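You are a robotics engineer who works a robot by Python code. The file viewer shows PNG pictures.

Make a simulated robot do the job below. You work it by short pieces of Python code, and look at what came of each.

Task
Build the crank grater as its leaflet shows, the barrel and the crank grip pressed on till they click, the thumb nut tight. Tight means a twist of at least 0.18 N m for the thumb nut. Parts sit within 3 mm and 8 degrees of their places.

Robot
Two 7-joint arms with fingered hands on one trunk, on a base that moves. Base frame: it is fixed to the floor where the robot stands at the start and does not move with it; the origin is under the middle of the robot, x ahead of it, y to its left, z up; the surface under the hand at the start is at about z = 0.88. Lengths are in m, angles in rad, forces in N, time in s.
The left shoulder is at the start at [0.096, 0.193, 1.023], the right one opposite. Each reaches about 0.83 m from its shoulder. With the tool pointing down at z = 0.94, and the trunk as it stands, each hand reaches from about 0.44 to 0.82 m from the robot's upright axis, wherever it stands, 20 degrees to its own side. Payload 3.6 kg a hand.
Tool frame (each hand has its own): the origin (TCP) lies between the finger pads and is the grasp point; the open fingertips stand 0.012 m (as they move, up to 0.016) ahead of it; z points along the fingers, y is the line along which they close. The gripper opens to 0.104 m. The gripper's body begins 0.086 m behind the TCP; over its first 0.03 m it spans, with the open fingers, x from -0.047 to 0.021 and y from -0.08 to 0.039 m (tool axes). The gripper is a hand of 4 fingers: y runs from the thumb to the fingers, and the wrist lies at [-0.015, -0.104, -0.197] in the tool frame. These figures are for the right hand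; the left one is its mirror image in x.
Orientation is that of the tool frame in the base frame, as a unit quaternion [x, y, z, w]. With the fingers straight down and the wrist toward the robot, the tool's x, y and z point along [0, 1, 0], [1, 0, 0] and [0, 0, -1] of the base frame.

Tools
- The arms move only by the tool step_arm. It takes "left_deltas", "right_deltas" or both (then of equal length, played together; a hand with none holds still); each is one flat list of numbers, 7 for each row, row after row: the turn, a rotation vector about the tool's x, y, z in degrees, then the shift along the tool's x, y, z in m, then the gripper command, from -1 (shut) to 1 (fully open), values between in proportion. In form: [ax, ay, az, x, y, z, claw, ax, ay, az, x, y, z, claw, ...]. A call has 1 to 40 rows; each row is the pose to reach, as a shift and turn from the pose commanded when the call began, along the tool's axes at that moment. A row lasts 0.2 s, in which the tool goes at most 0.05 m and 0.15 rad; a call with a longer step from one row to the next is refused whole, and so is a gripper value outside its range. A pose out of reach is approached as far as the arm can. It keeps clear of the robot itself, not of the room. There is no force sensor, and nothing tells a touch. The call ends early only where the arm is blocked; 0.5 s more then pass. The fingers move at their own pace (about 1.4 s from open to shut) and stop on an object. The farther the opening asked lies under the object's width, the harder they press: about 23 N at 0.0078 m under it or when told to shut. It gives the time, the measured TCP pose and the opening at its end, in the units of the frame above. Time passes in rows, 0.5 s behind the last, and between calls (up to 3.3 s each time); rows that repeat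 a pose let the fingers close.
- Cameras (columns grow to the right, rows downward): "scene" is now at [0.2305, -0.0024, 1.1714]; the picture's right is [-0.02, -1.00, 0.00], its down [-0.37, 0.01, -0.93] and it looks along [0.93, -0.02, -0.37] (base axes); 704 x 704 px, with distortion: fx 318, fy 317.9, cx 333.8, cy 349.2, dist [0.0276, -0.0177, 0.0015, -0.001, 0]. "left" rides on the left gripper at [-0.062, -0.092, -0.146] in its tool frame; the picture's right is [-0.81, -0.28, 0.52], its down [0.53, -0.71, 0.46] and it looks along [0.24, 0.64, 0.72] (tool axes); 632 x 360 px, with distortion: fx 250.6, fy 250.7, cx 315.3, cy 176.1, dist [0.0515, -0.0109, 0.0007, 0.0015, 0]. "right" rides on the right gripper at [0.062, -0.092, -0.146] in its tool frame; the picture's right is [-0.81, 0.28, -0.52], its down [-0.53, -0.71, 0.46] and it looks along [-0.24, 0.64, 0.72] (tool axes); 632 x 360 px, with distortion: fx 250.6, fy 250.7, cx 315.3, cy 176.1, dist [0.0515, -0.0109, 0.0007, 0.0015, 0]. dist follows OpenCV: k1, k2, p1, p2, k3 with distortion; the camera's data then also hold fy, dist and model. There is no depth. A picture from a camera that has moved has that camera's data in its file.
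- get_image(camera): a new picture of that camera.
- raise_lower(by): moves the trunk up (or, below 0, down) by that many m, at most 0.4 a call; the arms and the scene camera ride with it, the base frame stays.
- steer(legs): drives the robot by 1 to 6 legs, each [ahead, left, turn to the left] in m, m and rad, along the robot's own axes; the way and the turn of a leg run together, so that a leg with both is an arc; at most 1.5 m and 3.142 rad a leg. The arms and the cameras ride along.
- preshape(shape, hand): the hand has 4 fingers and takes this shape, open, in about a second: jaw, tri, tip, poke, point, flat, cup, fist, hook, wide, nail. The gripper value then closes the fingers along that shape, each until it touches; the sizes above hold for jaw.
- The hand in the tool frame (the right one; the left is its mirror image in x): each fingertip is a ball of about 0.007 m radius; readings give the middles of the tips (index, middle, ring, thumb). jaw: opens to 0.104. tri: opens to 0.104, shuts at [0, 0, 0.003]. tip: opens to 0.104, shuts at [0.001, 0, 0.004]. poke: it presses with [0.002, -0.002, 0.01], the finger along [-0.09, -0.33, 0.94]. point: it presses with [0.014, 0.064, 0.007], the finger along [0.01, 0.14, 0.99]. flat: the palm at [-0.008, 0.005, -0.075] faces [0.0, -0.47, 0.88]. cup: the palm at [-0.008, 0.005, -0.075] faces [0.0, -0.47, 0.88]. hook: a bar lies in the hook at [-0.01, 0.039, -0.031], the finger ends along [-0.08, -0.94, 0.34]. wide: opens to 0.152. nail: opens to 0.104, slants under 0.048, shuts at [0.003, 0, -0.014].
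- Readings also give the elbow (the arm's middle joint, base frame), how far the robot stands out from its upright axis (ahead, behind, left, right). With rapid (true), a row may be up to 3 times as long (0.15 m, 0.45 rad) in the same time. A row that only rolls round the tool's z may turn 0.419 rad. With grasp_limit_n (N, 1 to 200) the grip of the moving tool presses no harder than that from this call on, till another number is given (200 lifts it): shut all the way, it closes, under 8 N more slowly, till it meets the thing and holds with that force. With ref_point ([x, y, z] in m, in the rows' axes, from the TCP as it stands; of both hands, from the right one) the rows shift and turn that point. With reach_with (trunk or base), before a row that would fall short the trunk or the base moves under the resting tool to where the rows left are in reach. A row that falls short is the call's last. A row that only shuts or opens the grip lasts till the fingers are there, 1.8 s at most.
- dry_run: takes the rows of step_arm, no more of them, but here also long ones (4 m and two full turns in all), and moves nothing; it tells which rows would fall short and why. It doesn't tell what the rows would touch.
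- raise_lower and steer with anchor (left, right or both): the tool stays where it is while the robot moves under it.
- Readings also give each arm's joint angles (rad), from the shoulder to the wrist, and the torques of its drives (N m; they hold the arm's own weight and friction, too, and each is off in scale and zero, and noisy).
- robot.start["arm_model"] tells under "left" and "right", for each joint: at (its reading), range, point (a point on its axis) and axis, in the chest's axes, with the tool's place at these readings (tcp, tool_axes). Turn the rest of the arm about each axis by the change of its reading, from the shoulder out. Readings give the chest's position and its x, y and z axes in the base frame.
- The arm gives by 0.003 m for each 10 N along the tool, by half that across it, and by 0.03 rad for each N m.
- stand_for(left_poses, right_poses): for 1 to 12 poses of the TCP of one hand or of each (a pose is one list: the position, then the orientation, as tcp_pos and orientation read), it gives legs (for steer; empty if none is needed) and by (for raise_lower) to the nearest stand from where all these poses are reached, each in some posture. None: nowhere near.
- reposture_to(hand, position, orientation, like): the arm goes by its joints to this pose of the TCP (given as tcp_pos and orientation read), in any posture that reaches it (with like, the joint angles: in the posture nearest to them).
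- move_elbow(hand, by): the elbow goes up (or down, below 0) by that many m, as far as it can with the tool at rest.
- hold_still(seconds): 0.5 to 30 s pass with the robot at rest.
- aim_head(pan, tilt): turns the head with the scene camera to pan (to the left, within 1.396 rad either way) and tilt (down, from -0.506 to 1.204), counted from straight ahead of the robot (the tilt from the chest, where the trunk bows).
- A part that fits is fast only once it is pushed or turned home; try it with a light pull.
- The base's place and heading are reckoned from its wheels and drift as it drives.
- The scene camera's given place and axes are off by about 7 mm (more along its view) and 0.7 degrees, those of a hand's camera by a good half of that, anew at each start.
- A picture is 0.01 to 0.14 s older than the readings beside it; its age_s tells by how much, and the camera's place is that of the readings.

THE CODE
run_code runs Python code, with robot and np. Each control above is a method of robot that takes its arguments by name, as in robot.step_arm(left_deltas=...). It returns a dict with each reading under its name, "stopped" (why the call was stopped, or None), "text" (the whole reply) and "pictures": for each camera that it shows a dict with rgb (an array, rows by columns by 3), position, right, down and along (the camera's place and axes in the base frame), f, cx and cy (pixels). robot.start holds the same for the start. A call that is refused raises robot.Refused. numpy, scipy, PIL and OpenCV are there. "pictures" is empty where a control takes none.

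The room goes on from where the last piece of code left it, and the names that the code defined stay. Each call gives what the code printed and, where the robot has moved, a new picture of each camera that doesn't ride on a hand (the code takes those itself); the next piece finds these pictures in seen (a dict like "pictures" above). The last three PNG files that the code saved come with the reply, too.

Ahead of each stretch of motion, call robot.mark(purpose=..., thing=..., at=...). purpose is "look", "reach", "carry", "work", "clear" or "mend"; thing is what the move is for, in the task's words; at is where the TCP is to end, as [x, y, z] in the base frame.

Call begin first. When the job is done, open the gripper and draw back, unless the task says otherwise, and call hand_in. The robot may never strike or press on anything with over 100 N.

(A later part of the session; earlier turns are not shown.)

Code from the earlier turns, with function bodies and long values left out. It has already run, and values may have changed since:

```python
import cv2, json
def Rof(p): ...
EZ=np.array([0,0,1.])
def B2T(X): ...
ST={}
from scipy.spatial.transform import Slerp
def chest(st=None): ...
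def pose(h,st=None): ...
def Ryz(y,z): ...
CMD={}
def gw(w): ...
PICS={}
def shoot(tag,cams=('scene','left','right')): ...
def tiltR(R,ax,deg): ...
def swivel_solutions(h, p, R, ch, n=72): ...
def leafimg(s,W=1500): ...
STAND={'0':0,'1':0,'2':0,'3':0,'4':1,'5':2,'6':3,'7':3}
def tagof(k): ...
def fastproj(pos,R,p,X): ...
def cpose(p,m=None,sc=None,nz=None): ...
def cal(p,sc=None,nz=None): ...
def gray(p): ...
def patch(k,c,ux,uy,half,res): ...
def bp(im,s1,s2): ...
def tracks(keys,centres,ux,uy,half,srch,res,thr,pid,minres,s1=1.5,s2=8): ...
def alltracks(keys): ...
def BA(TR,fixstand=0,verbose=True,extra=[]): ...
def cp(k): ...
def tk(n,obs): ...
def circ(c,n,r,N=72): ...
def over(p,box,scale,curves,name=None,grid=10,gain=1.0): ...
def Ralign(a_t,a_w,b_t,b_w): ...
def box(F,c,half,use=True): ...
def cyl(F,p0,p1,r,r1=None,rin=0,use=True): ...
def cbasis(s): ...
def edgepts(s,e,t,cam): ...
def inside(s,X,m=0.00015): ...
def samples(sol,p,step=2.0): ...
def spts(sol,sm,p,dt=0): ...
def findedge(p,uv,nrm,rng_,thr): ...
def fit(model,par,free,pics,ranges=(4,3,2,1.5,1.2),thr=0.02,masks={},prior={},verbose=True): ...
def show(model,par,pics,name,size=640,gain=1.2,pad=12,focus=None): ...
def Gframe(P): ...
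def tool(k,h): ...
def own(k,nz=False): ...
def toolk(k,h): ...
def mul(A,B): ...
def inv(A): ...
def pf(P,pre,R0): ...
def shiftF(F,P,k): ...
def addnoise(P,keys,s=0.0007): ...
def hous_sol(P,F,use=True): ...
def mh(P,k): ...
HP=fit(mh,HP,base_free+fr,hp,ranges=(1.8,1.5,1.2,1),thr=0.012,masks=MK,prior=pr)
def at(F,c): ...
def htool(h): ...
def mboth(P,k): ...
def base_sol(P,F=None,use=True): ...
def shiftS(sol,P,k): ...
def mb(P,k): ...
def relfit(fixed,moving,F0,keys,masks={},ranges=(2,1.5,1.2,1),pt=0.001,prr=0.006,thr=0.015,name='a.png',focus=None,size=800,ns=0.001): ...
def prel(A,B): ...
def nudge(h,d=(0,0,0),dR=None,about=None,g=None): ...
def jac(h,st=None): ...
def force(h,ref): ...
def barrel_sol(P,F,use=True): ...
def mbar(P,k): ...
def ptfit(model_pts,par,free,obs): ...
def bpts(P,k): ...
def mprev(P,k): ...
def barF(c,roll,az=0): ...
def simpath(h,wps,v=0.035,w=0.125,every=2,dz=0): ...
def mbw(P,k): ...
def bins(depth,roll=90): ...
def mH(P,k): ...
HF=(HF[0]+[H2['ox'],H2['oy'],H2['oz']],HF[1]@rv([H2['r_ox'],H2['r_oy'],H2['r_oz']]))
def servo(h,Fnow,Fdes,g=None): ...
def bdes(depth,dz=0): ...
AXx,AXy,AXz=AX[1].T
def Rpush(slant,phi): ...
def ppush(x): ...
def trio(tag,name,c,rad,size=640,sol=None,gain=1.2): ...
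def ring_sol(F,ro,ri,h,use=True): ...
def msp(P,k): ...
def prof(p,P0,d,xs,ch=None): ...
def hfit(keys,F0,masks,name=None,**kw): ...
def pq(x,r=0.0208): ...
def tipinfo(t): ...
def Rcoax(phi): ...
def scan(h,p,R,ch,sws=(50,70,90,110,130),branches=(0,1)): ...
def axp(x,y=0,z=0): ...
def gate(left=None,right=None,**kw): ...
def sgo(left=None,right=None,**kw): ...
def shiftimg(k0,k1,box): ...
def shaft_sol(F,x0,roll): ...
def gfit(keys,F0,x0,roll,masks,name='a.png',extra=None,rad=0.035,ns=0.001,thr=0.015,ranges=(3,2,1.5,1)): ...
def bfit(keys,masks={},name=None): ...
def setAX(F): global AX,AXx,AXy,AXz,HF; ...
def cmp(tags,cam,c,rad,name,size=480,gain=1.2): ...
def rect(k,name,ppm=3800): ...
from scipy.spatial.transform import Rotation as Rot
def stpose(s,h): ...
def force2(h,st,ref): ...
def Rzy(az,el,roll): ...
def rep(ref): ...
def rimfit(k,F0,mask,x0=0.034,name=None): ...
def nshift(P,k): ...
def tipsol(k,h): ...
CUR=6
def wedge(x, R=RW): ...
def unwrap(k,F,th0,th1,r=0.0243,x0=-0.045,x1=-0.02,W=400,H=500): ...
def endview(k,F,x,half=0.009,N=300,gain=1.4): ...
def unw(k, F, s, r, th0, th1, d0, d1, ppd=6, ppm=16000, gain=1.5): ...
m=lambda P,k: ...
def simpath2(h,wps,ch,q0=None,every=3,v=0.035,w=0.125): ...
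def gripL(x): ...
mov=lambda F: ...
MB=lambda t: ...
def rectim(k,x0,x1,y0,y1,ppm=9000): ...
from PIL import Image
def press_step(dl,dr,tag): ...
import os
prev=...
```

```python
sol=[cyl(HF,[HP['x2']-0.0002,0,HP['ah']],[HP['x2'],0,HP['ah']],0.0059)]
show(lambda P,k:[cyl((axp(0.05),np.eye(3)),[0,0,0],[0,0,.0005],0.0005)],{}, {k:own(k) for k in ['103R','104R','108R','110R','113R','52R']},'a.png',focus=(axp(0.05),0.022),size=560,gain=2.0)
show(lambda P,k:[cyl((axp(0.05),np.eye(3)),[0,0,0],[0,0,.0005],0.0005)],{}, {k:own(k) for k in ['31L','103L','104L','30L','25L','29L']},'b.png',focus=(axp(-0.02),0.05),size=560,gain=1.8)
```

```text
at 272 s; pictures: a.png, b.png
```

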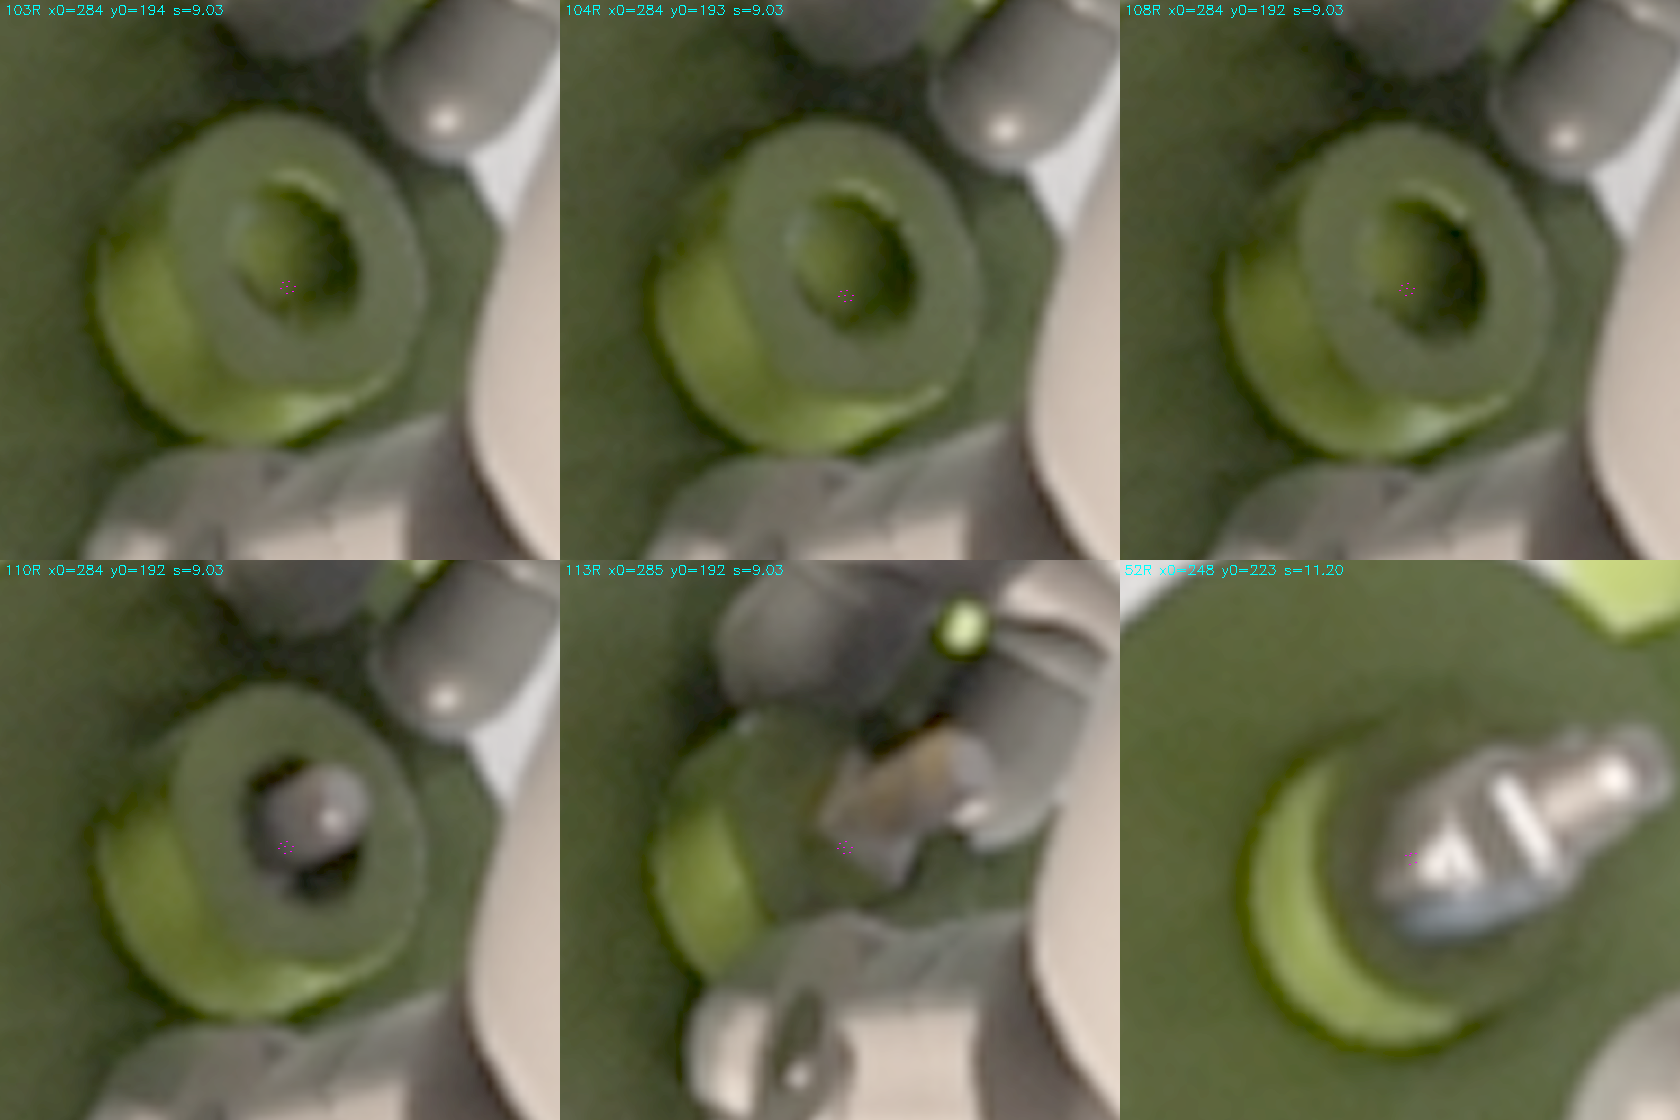

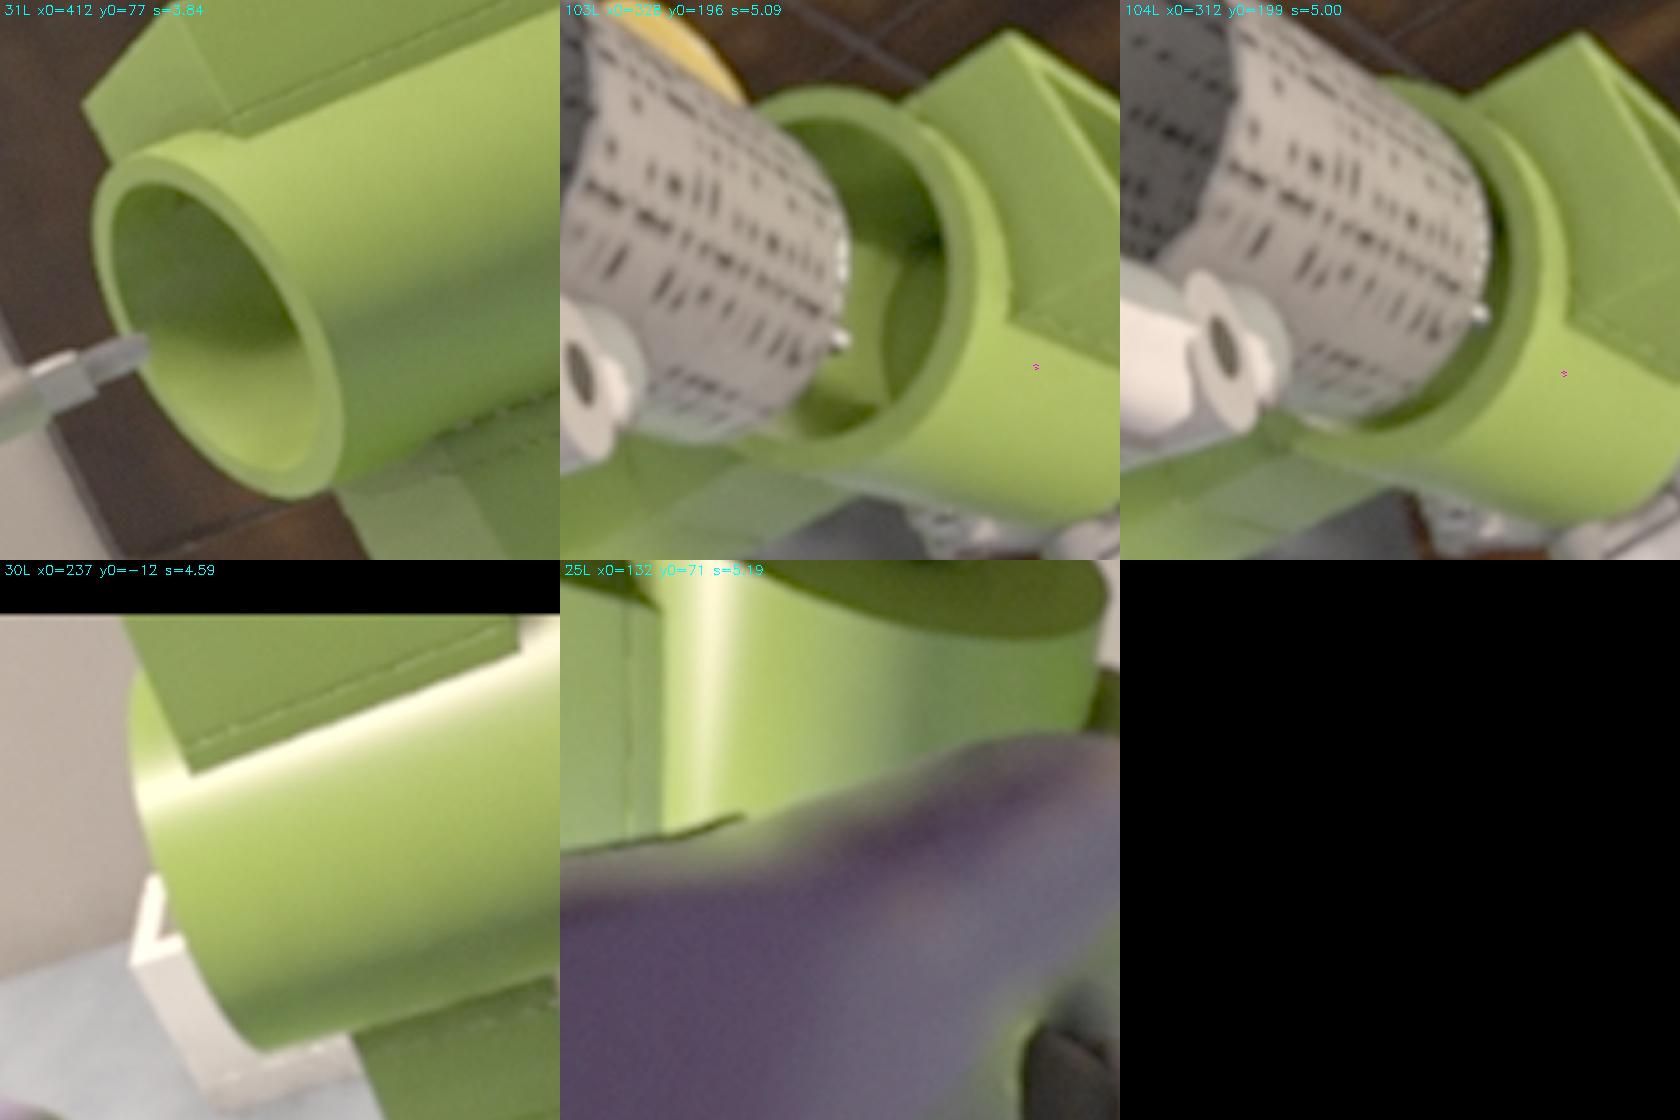

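```python
ims=[]
for k in ['103L','104L','105L','106L']:
    p=own(k); uv=fastproj(p['position'],Rof(p),p,axp(-0.045,0,0)[None])[0][0]; x,y=int(uv[0]),int(uv[1])
    im=cv2.resize(p['rgb'][y-55:y+55,x-55:x+55],None,fx=7,fy=7,interpolation=cv2.INTER_CUBIC); ims.append(im)
Image.fromarray(np.vstack([np.hstack(ims[:2]),np.hstack(ims[2:])])).save('a.png')
cmp(['31','32','103','104','105','106'],'S',axp(-0.07),0.07,'b.png',size=560,gain=1.3)
ims=[PICS[k]['rgb'] for k in ['13L','16L','26L','27L','29L','31L'] if k in PICS]
Image.fromarray(np.vstack([np.hstack(ims[i:i+3]) for i in (0,3)])).save('c.png')
```

```text
at 272 s; pictures: a.png, b.png, c.png
```

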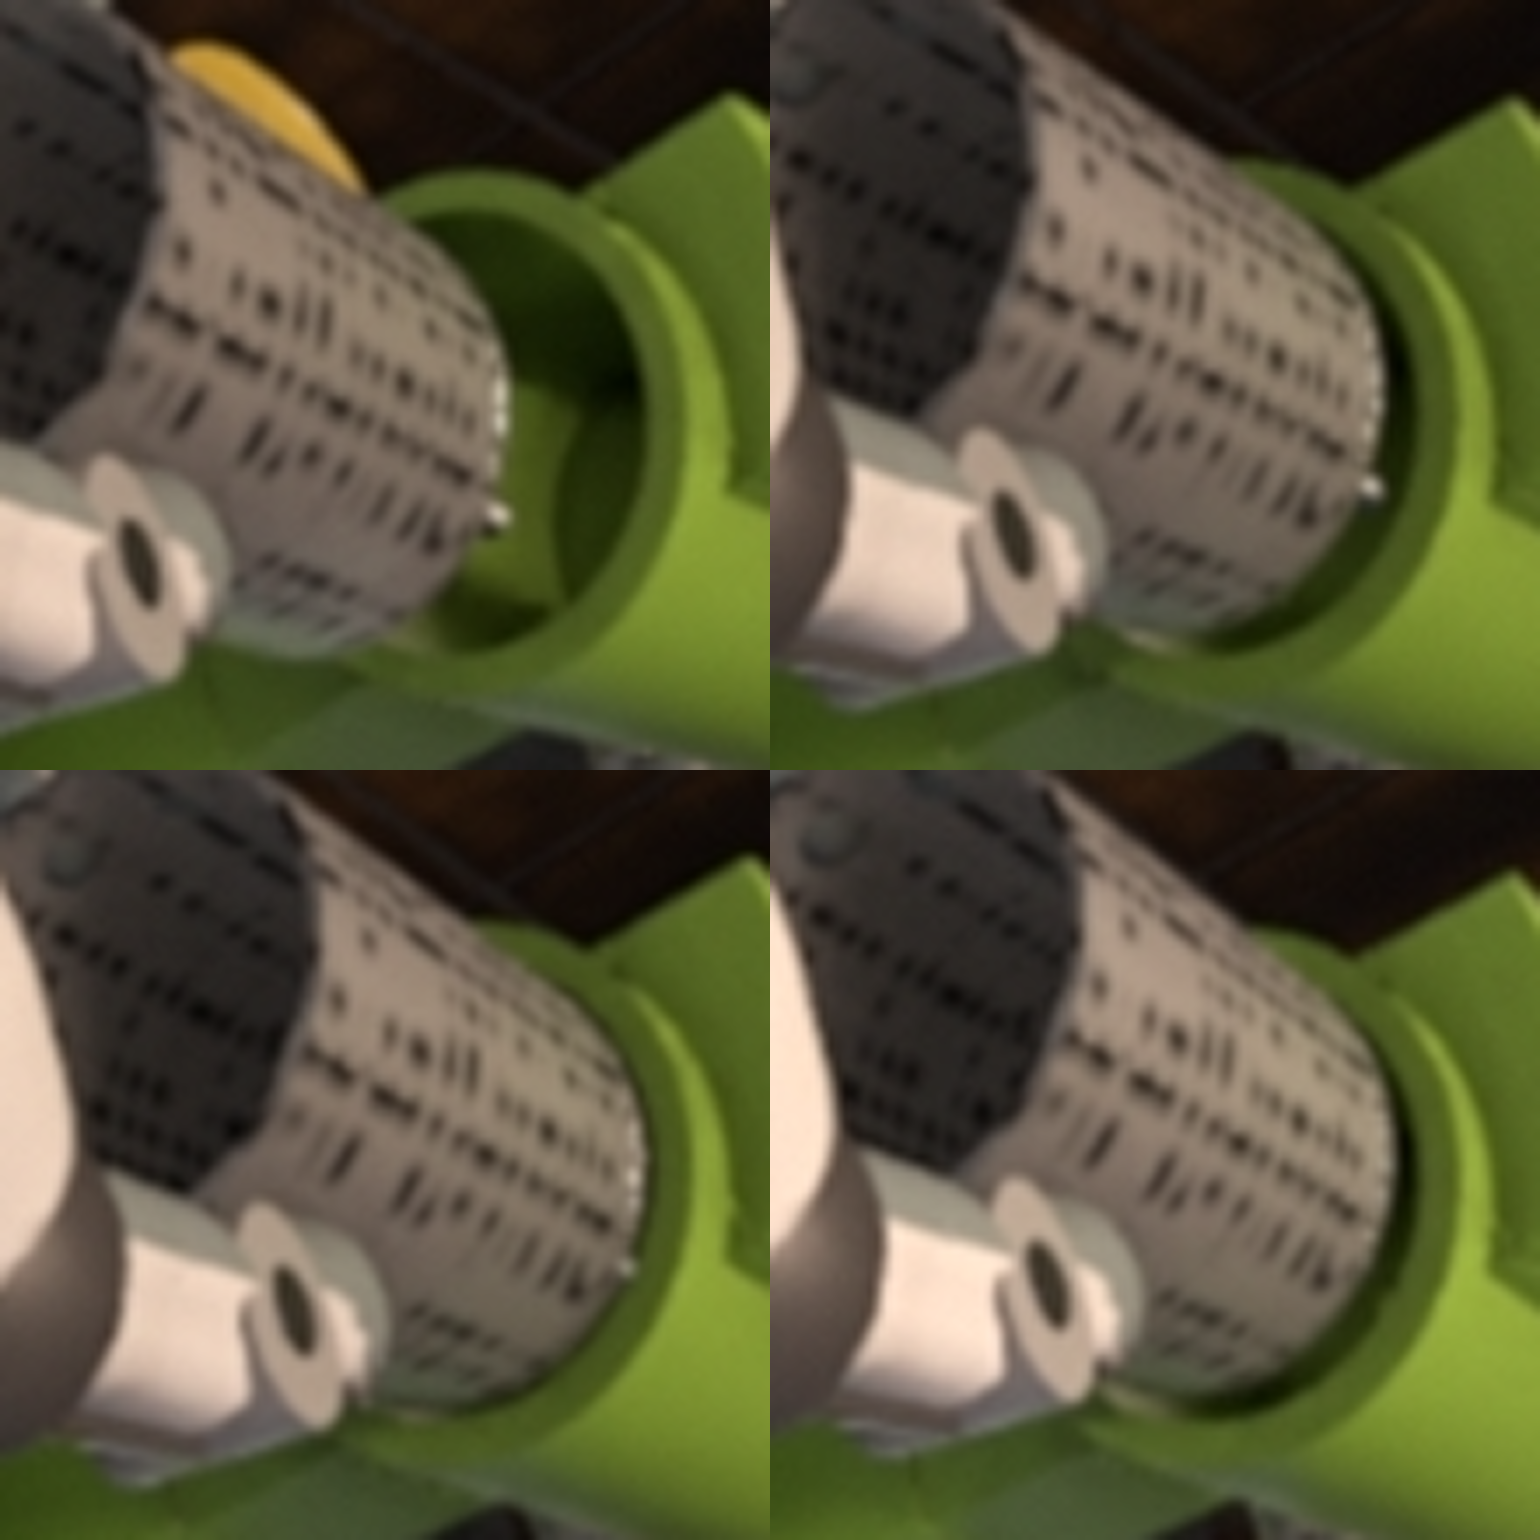

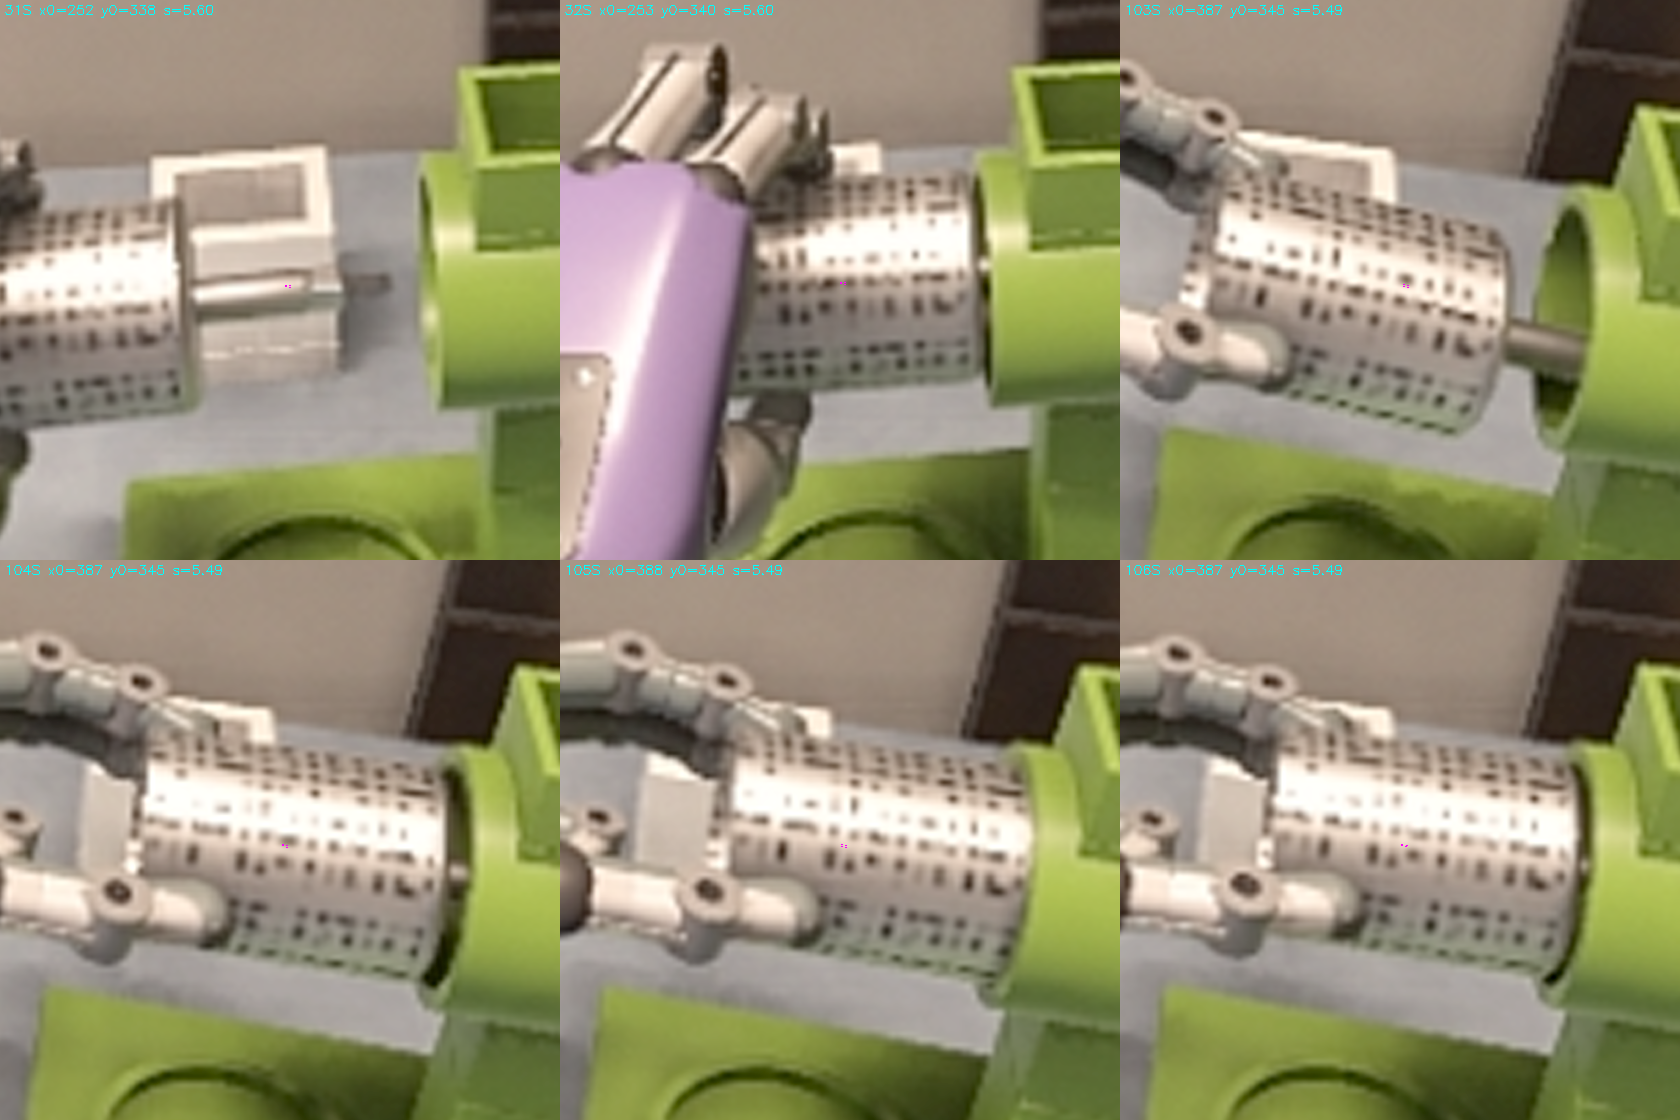

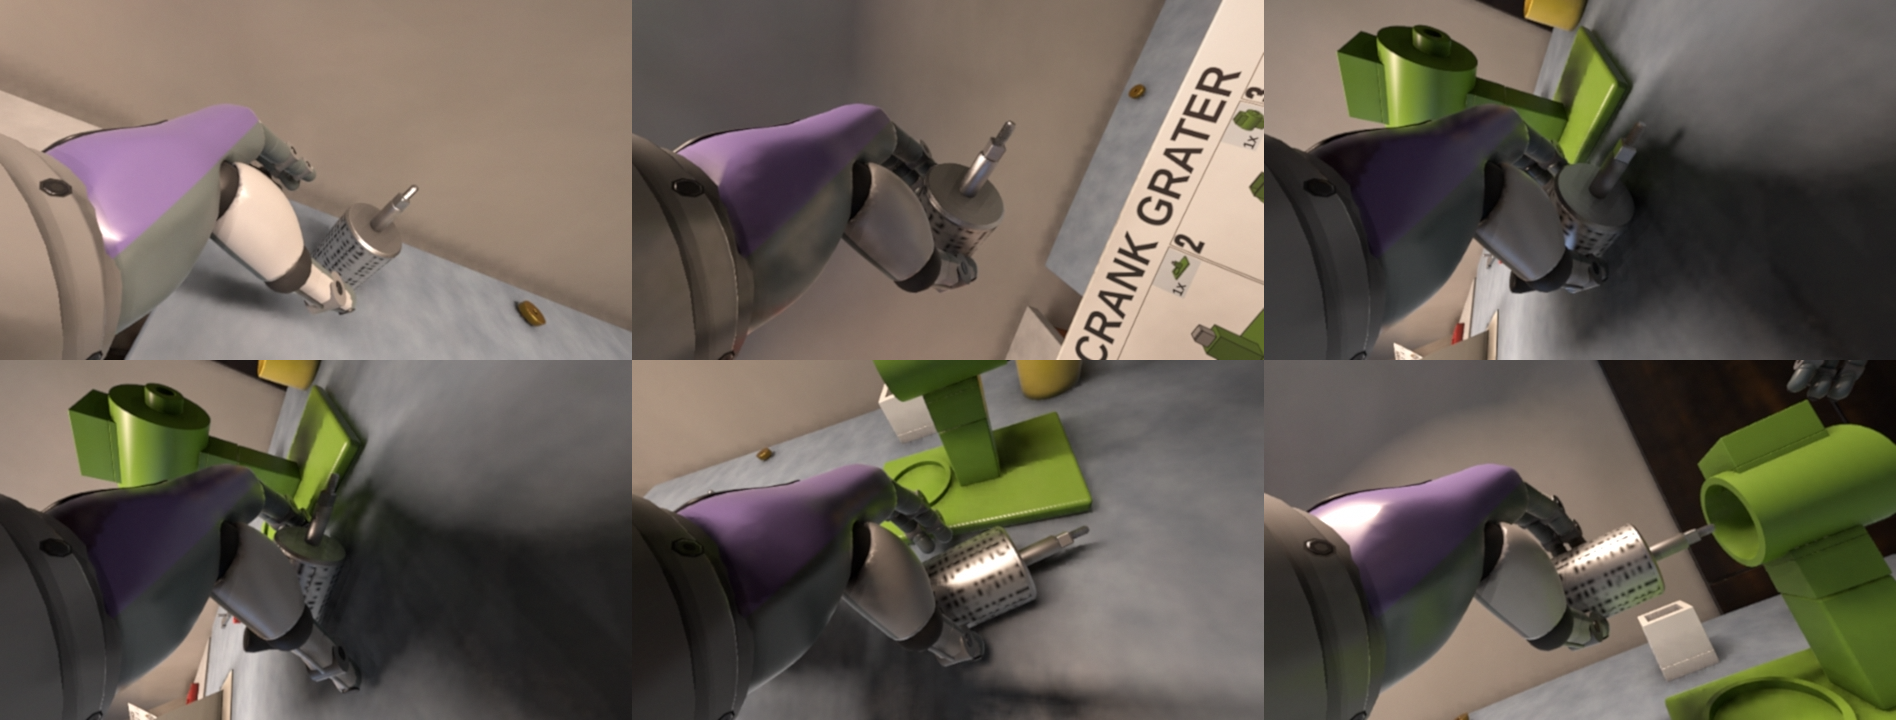

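```python
for a,b in [('54','55'),('56','57'),('80','81'),('82','83'),('96','97'),('97','98'),('126','127')]:
    sa,sb=PICS[a+'L']['st'],PICS[b+'L']['st']
    print(a,b,'dTCP',np.round((B2T(np.array(sb['right_tcp_pos']))-B2T(np.array(sa['right_tcp_pos'])))*1000,1),'dF',force2('right',sb,sa),sa['right_grip_width'],sb['right_grip_width'])
cmp(['53','54','55','95','96','97','79','80','81'],'L',axp(-0.035),0.04,'a.png',size=520,gain=1.3)
```

```text
54 55 dTCP [1.8 1.8 0.2] dF [1.1 3.5 0. ] 0.0033 0.0033
56 57 dTCP [0.1 4.5 0.5] dF [ 0.4  1.3 -0.2] 0.0006 0.0011
80 81 dTCP [-2.1  4.2 -0.1] dF [0.2 0.1 0.4] 0.0037 0.0034
82 83 dTCP [ 0.9  2.  -0.2] dF [-0.5 -1.8  0.4] 0.0008 0.0009
96 97 dTCP [-1.3  1.6 -1.1] dF [-0.   1.7 -0.3] 0.0028 0.0028
97 98 dTCP [ 1.3  2.4 -0.5] dF [-0.5  0.4 -0.1] 0.0028 0.0026
126 127 dTCP [0.1 3.3 1.3] dF [-0.1  0.2 -0.2] 0.0018 0.0
at 272 s; pictures: a.png
```

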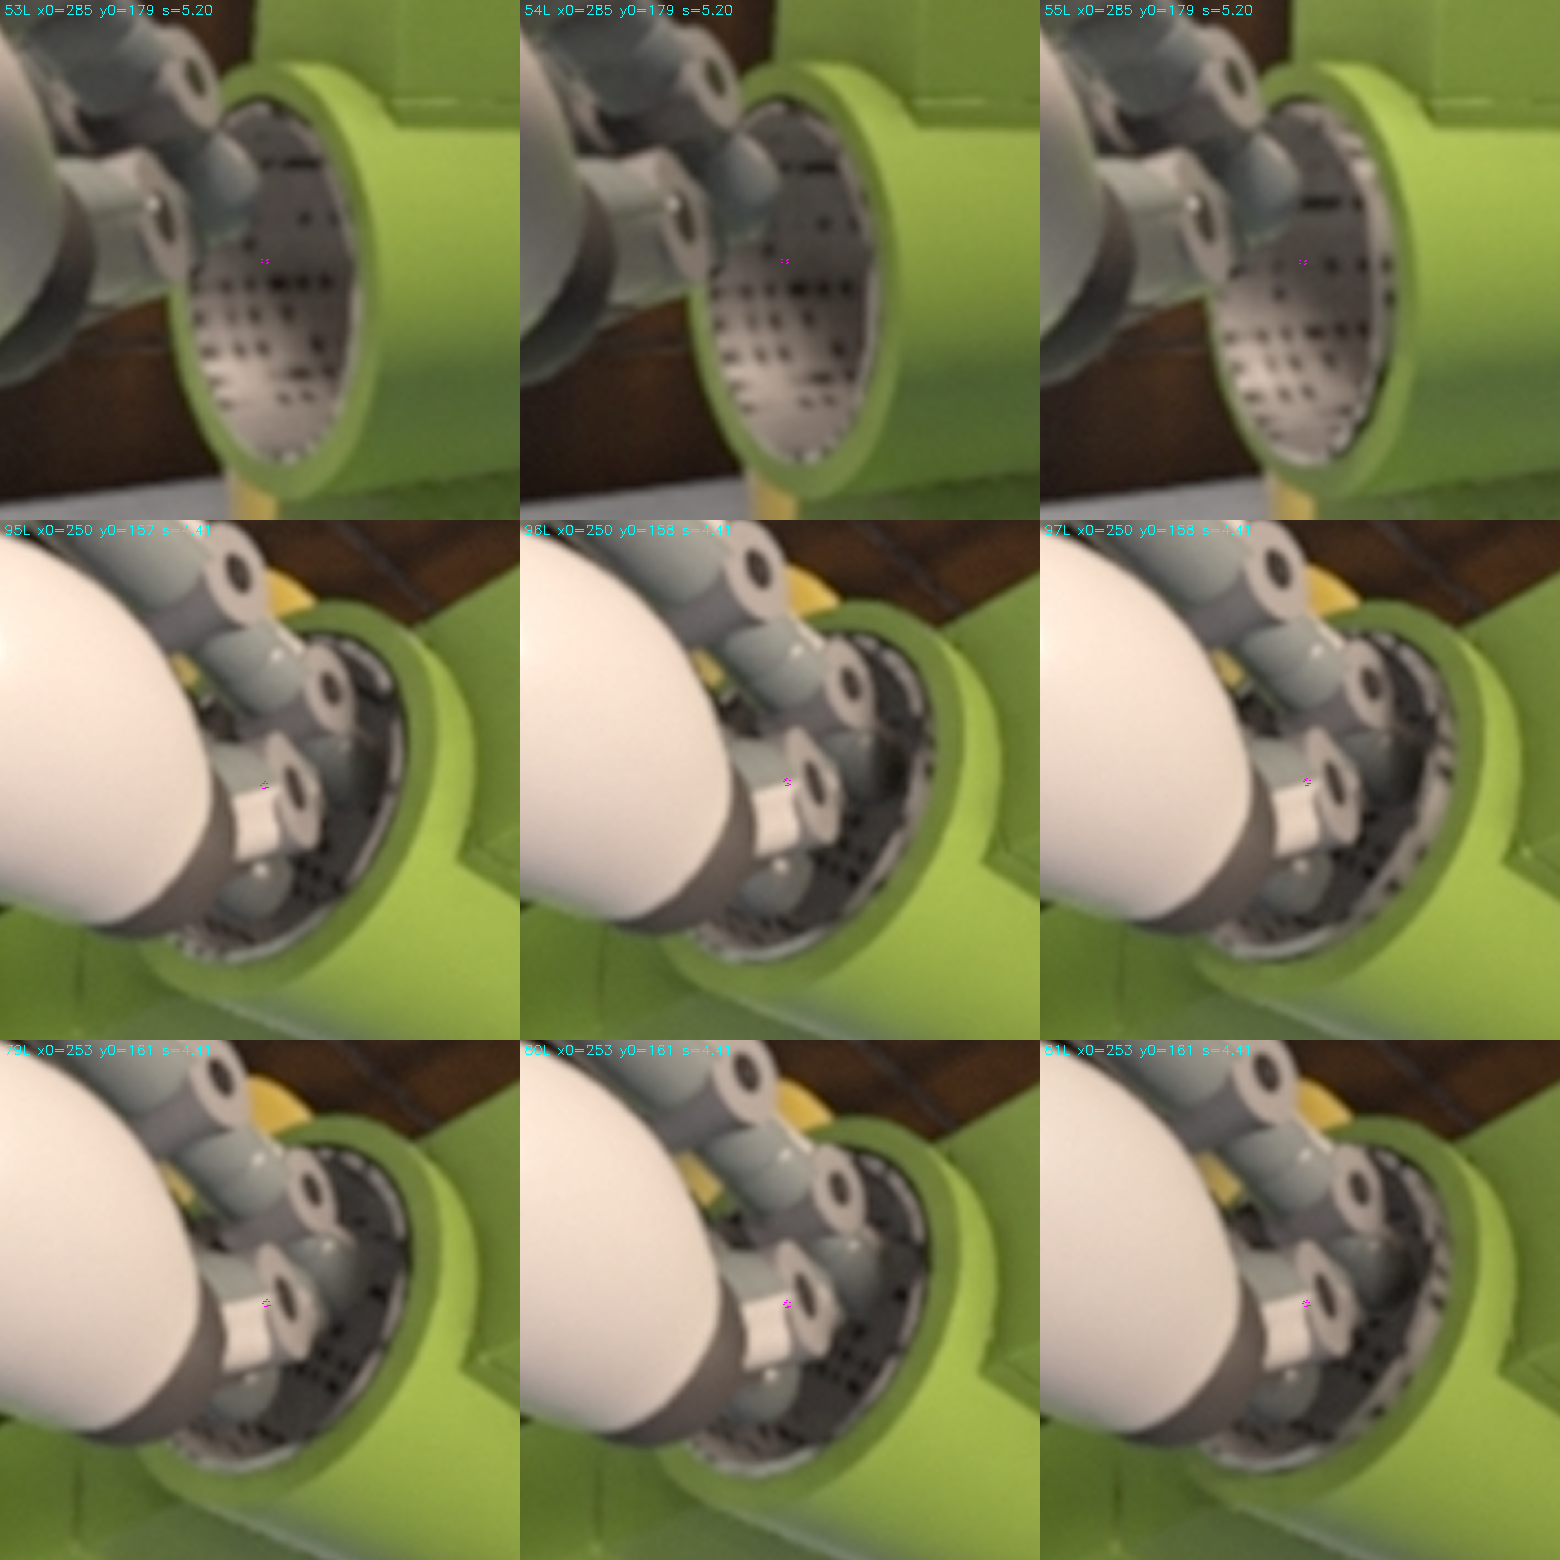

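```python
Rtop=Ryz(AXy,-EZ); pc=axp(0,0,0); pc[2]=1.052
p0,R0=CMD['right']
def slerpR(A,B,s): return Slerp([0,1],Rot.from_matrix([A,B]))(s).as_matrix()
wp=[(p0+AXx*0.030,R0,gw(0.03)),(axp(0.105,0,0.045),slerpR(R0,Rtop,0.3),gw(0.05)),(axp(0.06,0,0.088),slerpR(R0,Rtop,0.7),gw(0.06)),(axp(0.0,0,0.075),Rtop,gw(0.06)),(pc,Rtop,gw(0.06))]
q=simpath2('right',wp,chest(),every=2)
gate(right=wp)
```

```text
0 [0.357 0.145 1.018] [ 0.51  1.27  0.17  1.64 -1.    1.42 -1.25] 0.000 0.000 elb [ 0.069 -0.124  1.077] wr [ 0.345 -0.052  1.123] leaf 0.699 0.516
2 [0.356 0.132 1.033] [ 0.67  1.33  0.06  1.61 -1.06  1.51 -1.36] 0.000 0.000 elb [ 0.08  -0.125  1.098] wr [ 0.353 -0.051  1.161] leaf 0.699 0.526
4 [0.356 0.129 1.051] [ 0.93  1.33 -0.08  1.62 -1.2   1.64 -1.44] 0.000 0.000 elb [ 0.097 -0.117  1.106] wr [ 0.357 -0.034  1.204] leaf 0.685 0.527
6 [0.355 0.132 1.067] [ 1.16  1.28 -0.19  1.66 -1.36  1.76 -1.52] 0.000 0.000 elb [ 0.117 -0.105  1.106] wr [ 0.354 -0.008  1.242] leaf 0.663 0.523
8 [0.355 0.145 1.08 ] [ 1.36  1.2  -0.28  1.73 -1.51  1.87 -1.6 ] 0.000 0.000 elb [ 0.139 -0.088  1.107] wr [0.345 0.031 1.272] leaf 0.629 0.508
10 [0.356 0.158 1.093] [ 1.5   1.14 -0.37  1.8  -1.65  1.95 -1.69] 0.000 0.000 elb [ 0.159 -0.071  1.112] wr [0.331 0.071 1.297] leaf 0.595 0.494
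12 [0.356 0.172 1.105] [ 1.62  1.08 -0.45  1.88 -1.77  2.01 -1.79] 0.000 0.000 elb [ 0.176 -0.055  1.12 ] wr [0.312 0.11  1.316] leaf 0.562 0.479
14 [0.356 0.196 1.1  ] [ 1.68  1.03 -0.55  1.99 -1.91  2.01 -1.88] 0.000 0.000 elb [ 0.189 -0.039  1.122] wr [0.289 0.157 1.31 ] leaf 0.514 0.456
16 [0.356 0.22  1.095] [ 1.73  0.97 -0.66  2.09 -2.05  2.01 -1.97] 0.000 0.000 elb [ 0.201 -0.022  1.122] wr [0.263 0.199 1.298] leaf 0.470 0.431
18 [0.356 0.232 1.064] [ 1.67  0.97 -0.73  2.17 -2.17  1.94 -1.98] 0.000 0.000 elb [ 0.198 -0.023  1.11 ] wr [0.251 0.218 1.261] leaf 0.442 0.419
19 [0.356 0.232 1.052] [ 1.64  0.98 -0.74  2.18 -2.18  1.92 -1.97] 0.000 0.000 elb [ 0.194 -0.027  1.105] wr [0.251 0.218 1.249] leaf 0.439 0.419
at 272 s; pictures: scene
```

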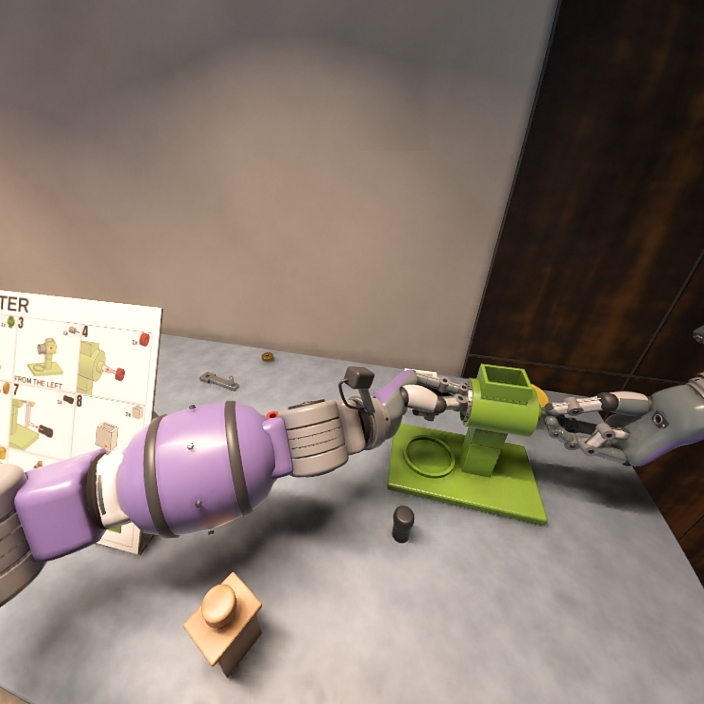

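```python
robot.mark(purpose='reach',thing='barrel',at=[float(x) for x in pc])
sgo(right=[nudge('right',-AXx*0.003)],free=False,n=1,quiet=True,grasp_limit_n=6)
sgo(right=[nudge('right',g=gw(0.026))],free=False,n=1,quiet=True,grasp_limit_n=6)
wp=[(p0+AXx*0.028,R0,gw(0.035)),(axp(0.105,0,0.045),slerpR(R0,Rtop,0.3),gw(0.06)),(axp(0.06,0,0.080),slerpR(R0,Rtop,0.7),gw(0.06)),(axp(0.0,0,0.070),Rtop,gw(0.06)),(pc,Rtop,gw(0.06),0.012)]
sgo(right=wp,free=False,grasp_limit_n=25)
shoot('128'); STAND['128']=CUR; ref3=ST
trio('128','a.png',axp(0,0,0.02),0.07,sol=hous_sol(HP,HF))
```

```text
left T [0.3579 0.2611 1.0161] cmd-meas mm [-0.4  1.  -1.2] 0.26deg w 0.0 q [1.655, 0.332, -1.468, 1.712, 0.34, -0.302, 2.461] elb [0.053 0.675 1.045] leaf 0.101
right T [0.3551 0.2297 1.0531] cmd-meas mm [ 0.7  2.2 -1.1] 0.34deg w 0.0588 q [1.838, 1.08, -0.99, 2.192, -2.093, 1.792, -1.887] elb [ 0.187 -0.045  1.141] leaf 0.440
at 278 s; pictures: scene, a.png
```

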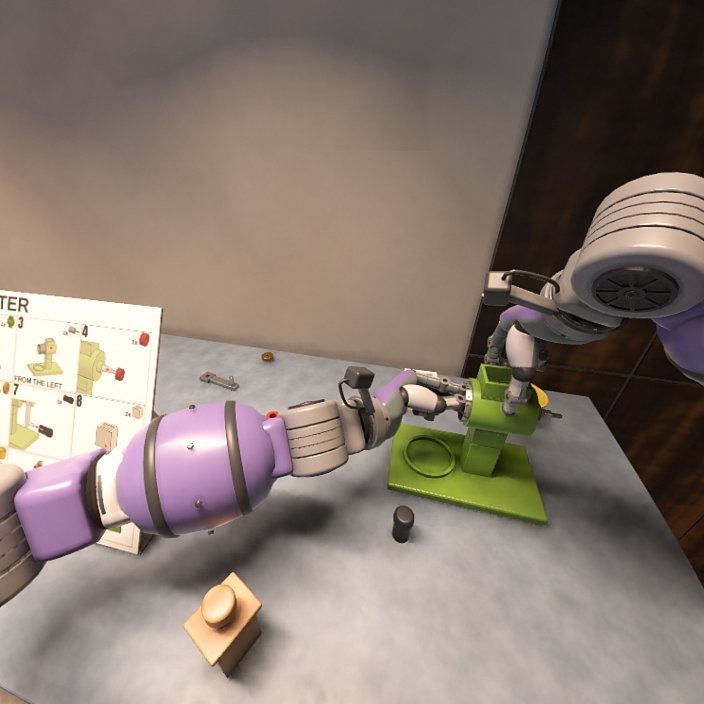

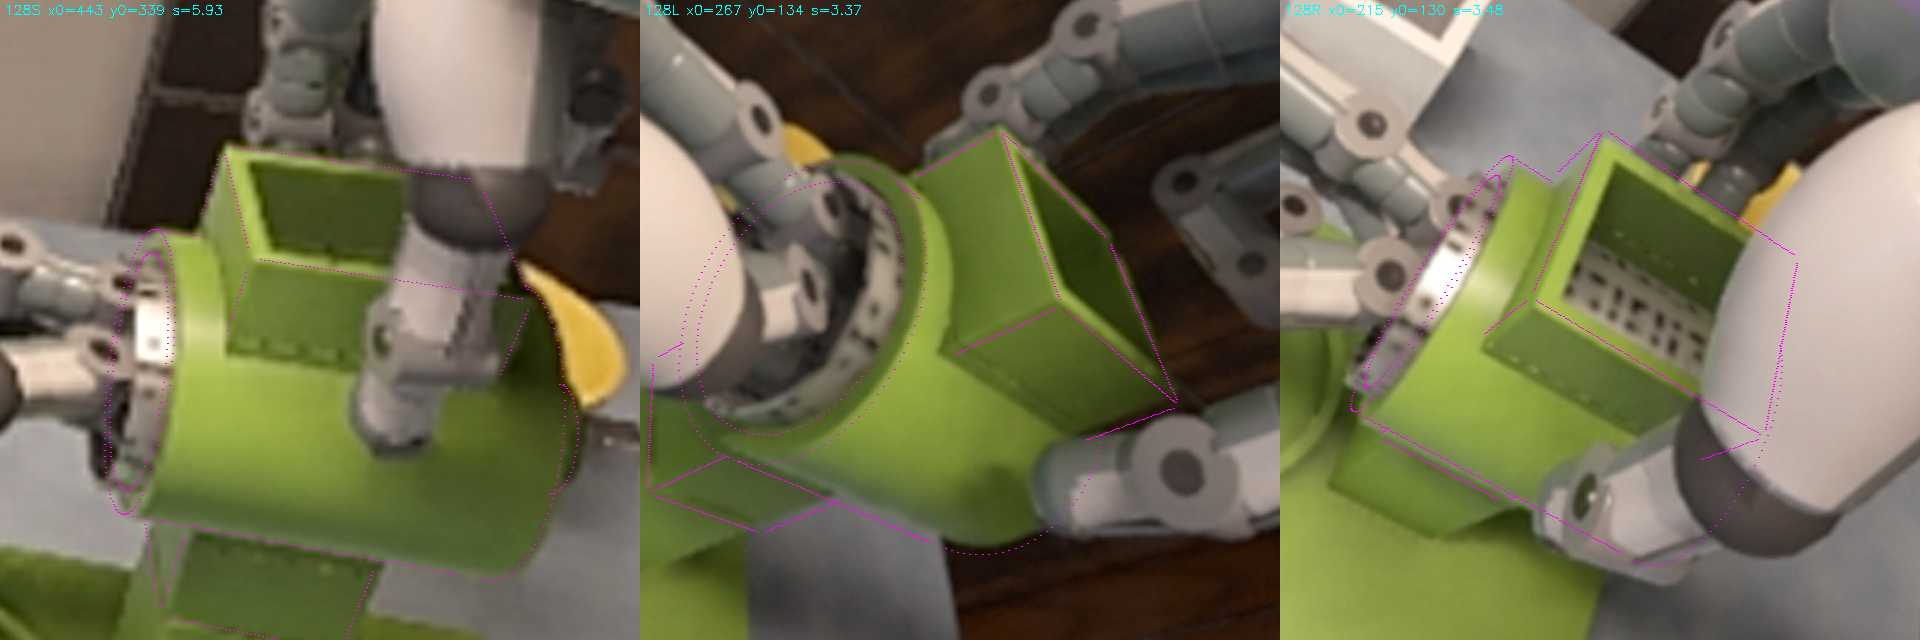

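```python
robot.mark(purpose='work',thing='barrel',at=[float(x) for x in pc-EZ*0.003])
sgo(right=[nudge('right',g=-1)],free=False,n=1,quiet=True,grasp_limit_n=25)
shoot('129'); STAND['129']=CUR; print('129',B2T(pose('right')[0]),force2('right',ST,ref3),ST['right_grip_width'])
for t,d in [('130',0.004),('131',0.004),('132',0.004)]:
    sgo(right=[nudge('right',-EZ*d)],free=False,n=2,quiet=True,grasp_limit_n=25)
    shoot(t); STAND[t]=CUR; print(t,B2T(pose('right')[0]),force2('right',ST,ref3),ST['right_grip_width'])
cmp(['128','129','130','131','132'],'L',HF[0],0.035,'a.png',size=560,gain=1.5)
cmp(['128','129','130','131','132'],'S',HF[0],0.035,'b.png',size=560,gain=1.4)
```

```text
129 [0.3551 0.2298 1.0531] [-0.2 -0.7  0.7] 0.0355
130 [0.3553 0.2298 1.0526] [ 0.7 -0.1 -5.8] 0.0357
131 [0.3551 0.2301 1.0508] [  1.4   0.6 -11.4] 0.0358
132 [0.3554 0.2309 1.0505] [  1.1   1.6 -18.2] 0.036
at 282 s; pictures: scene, a.png, b.png
```

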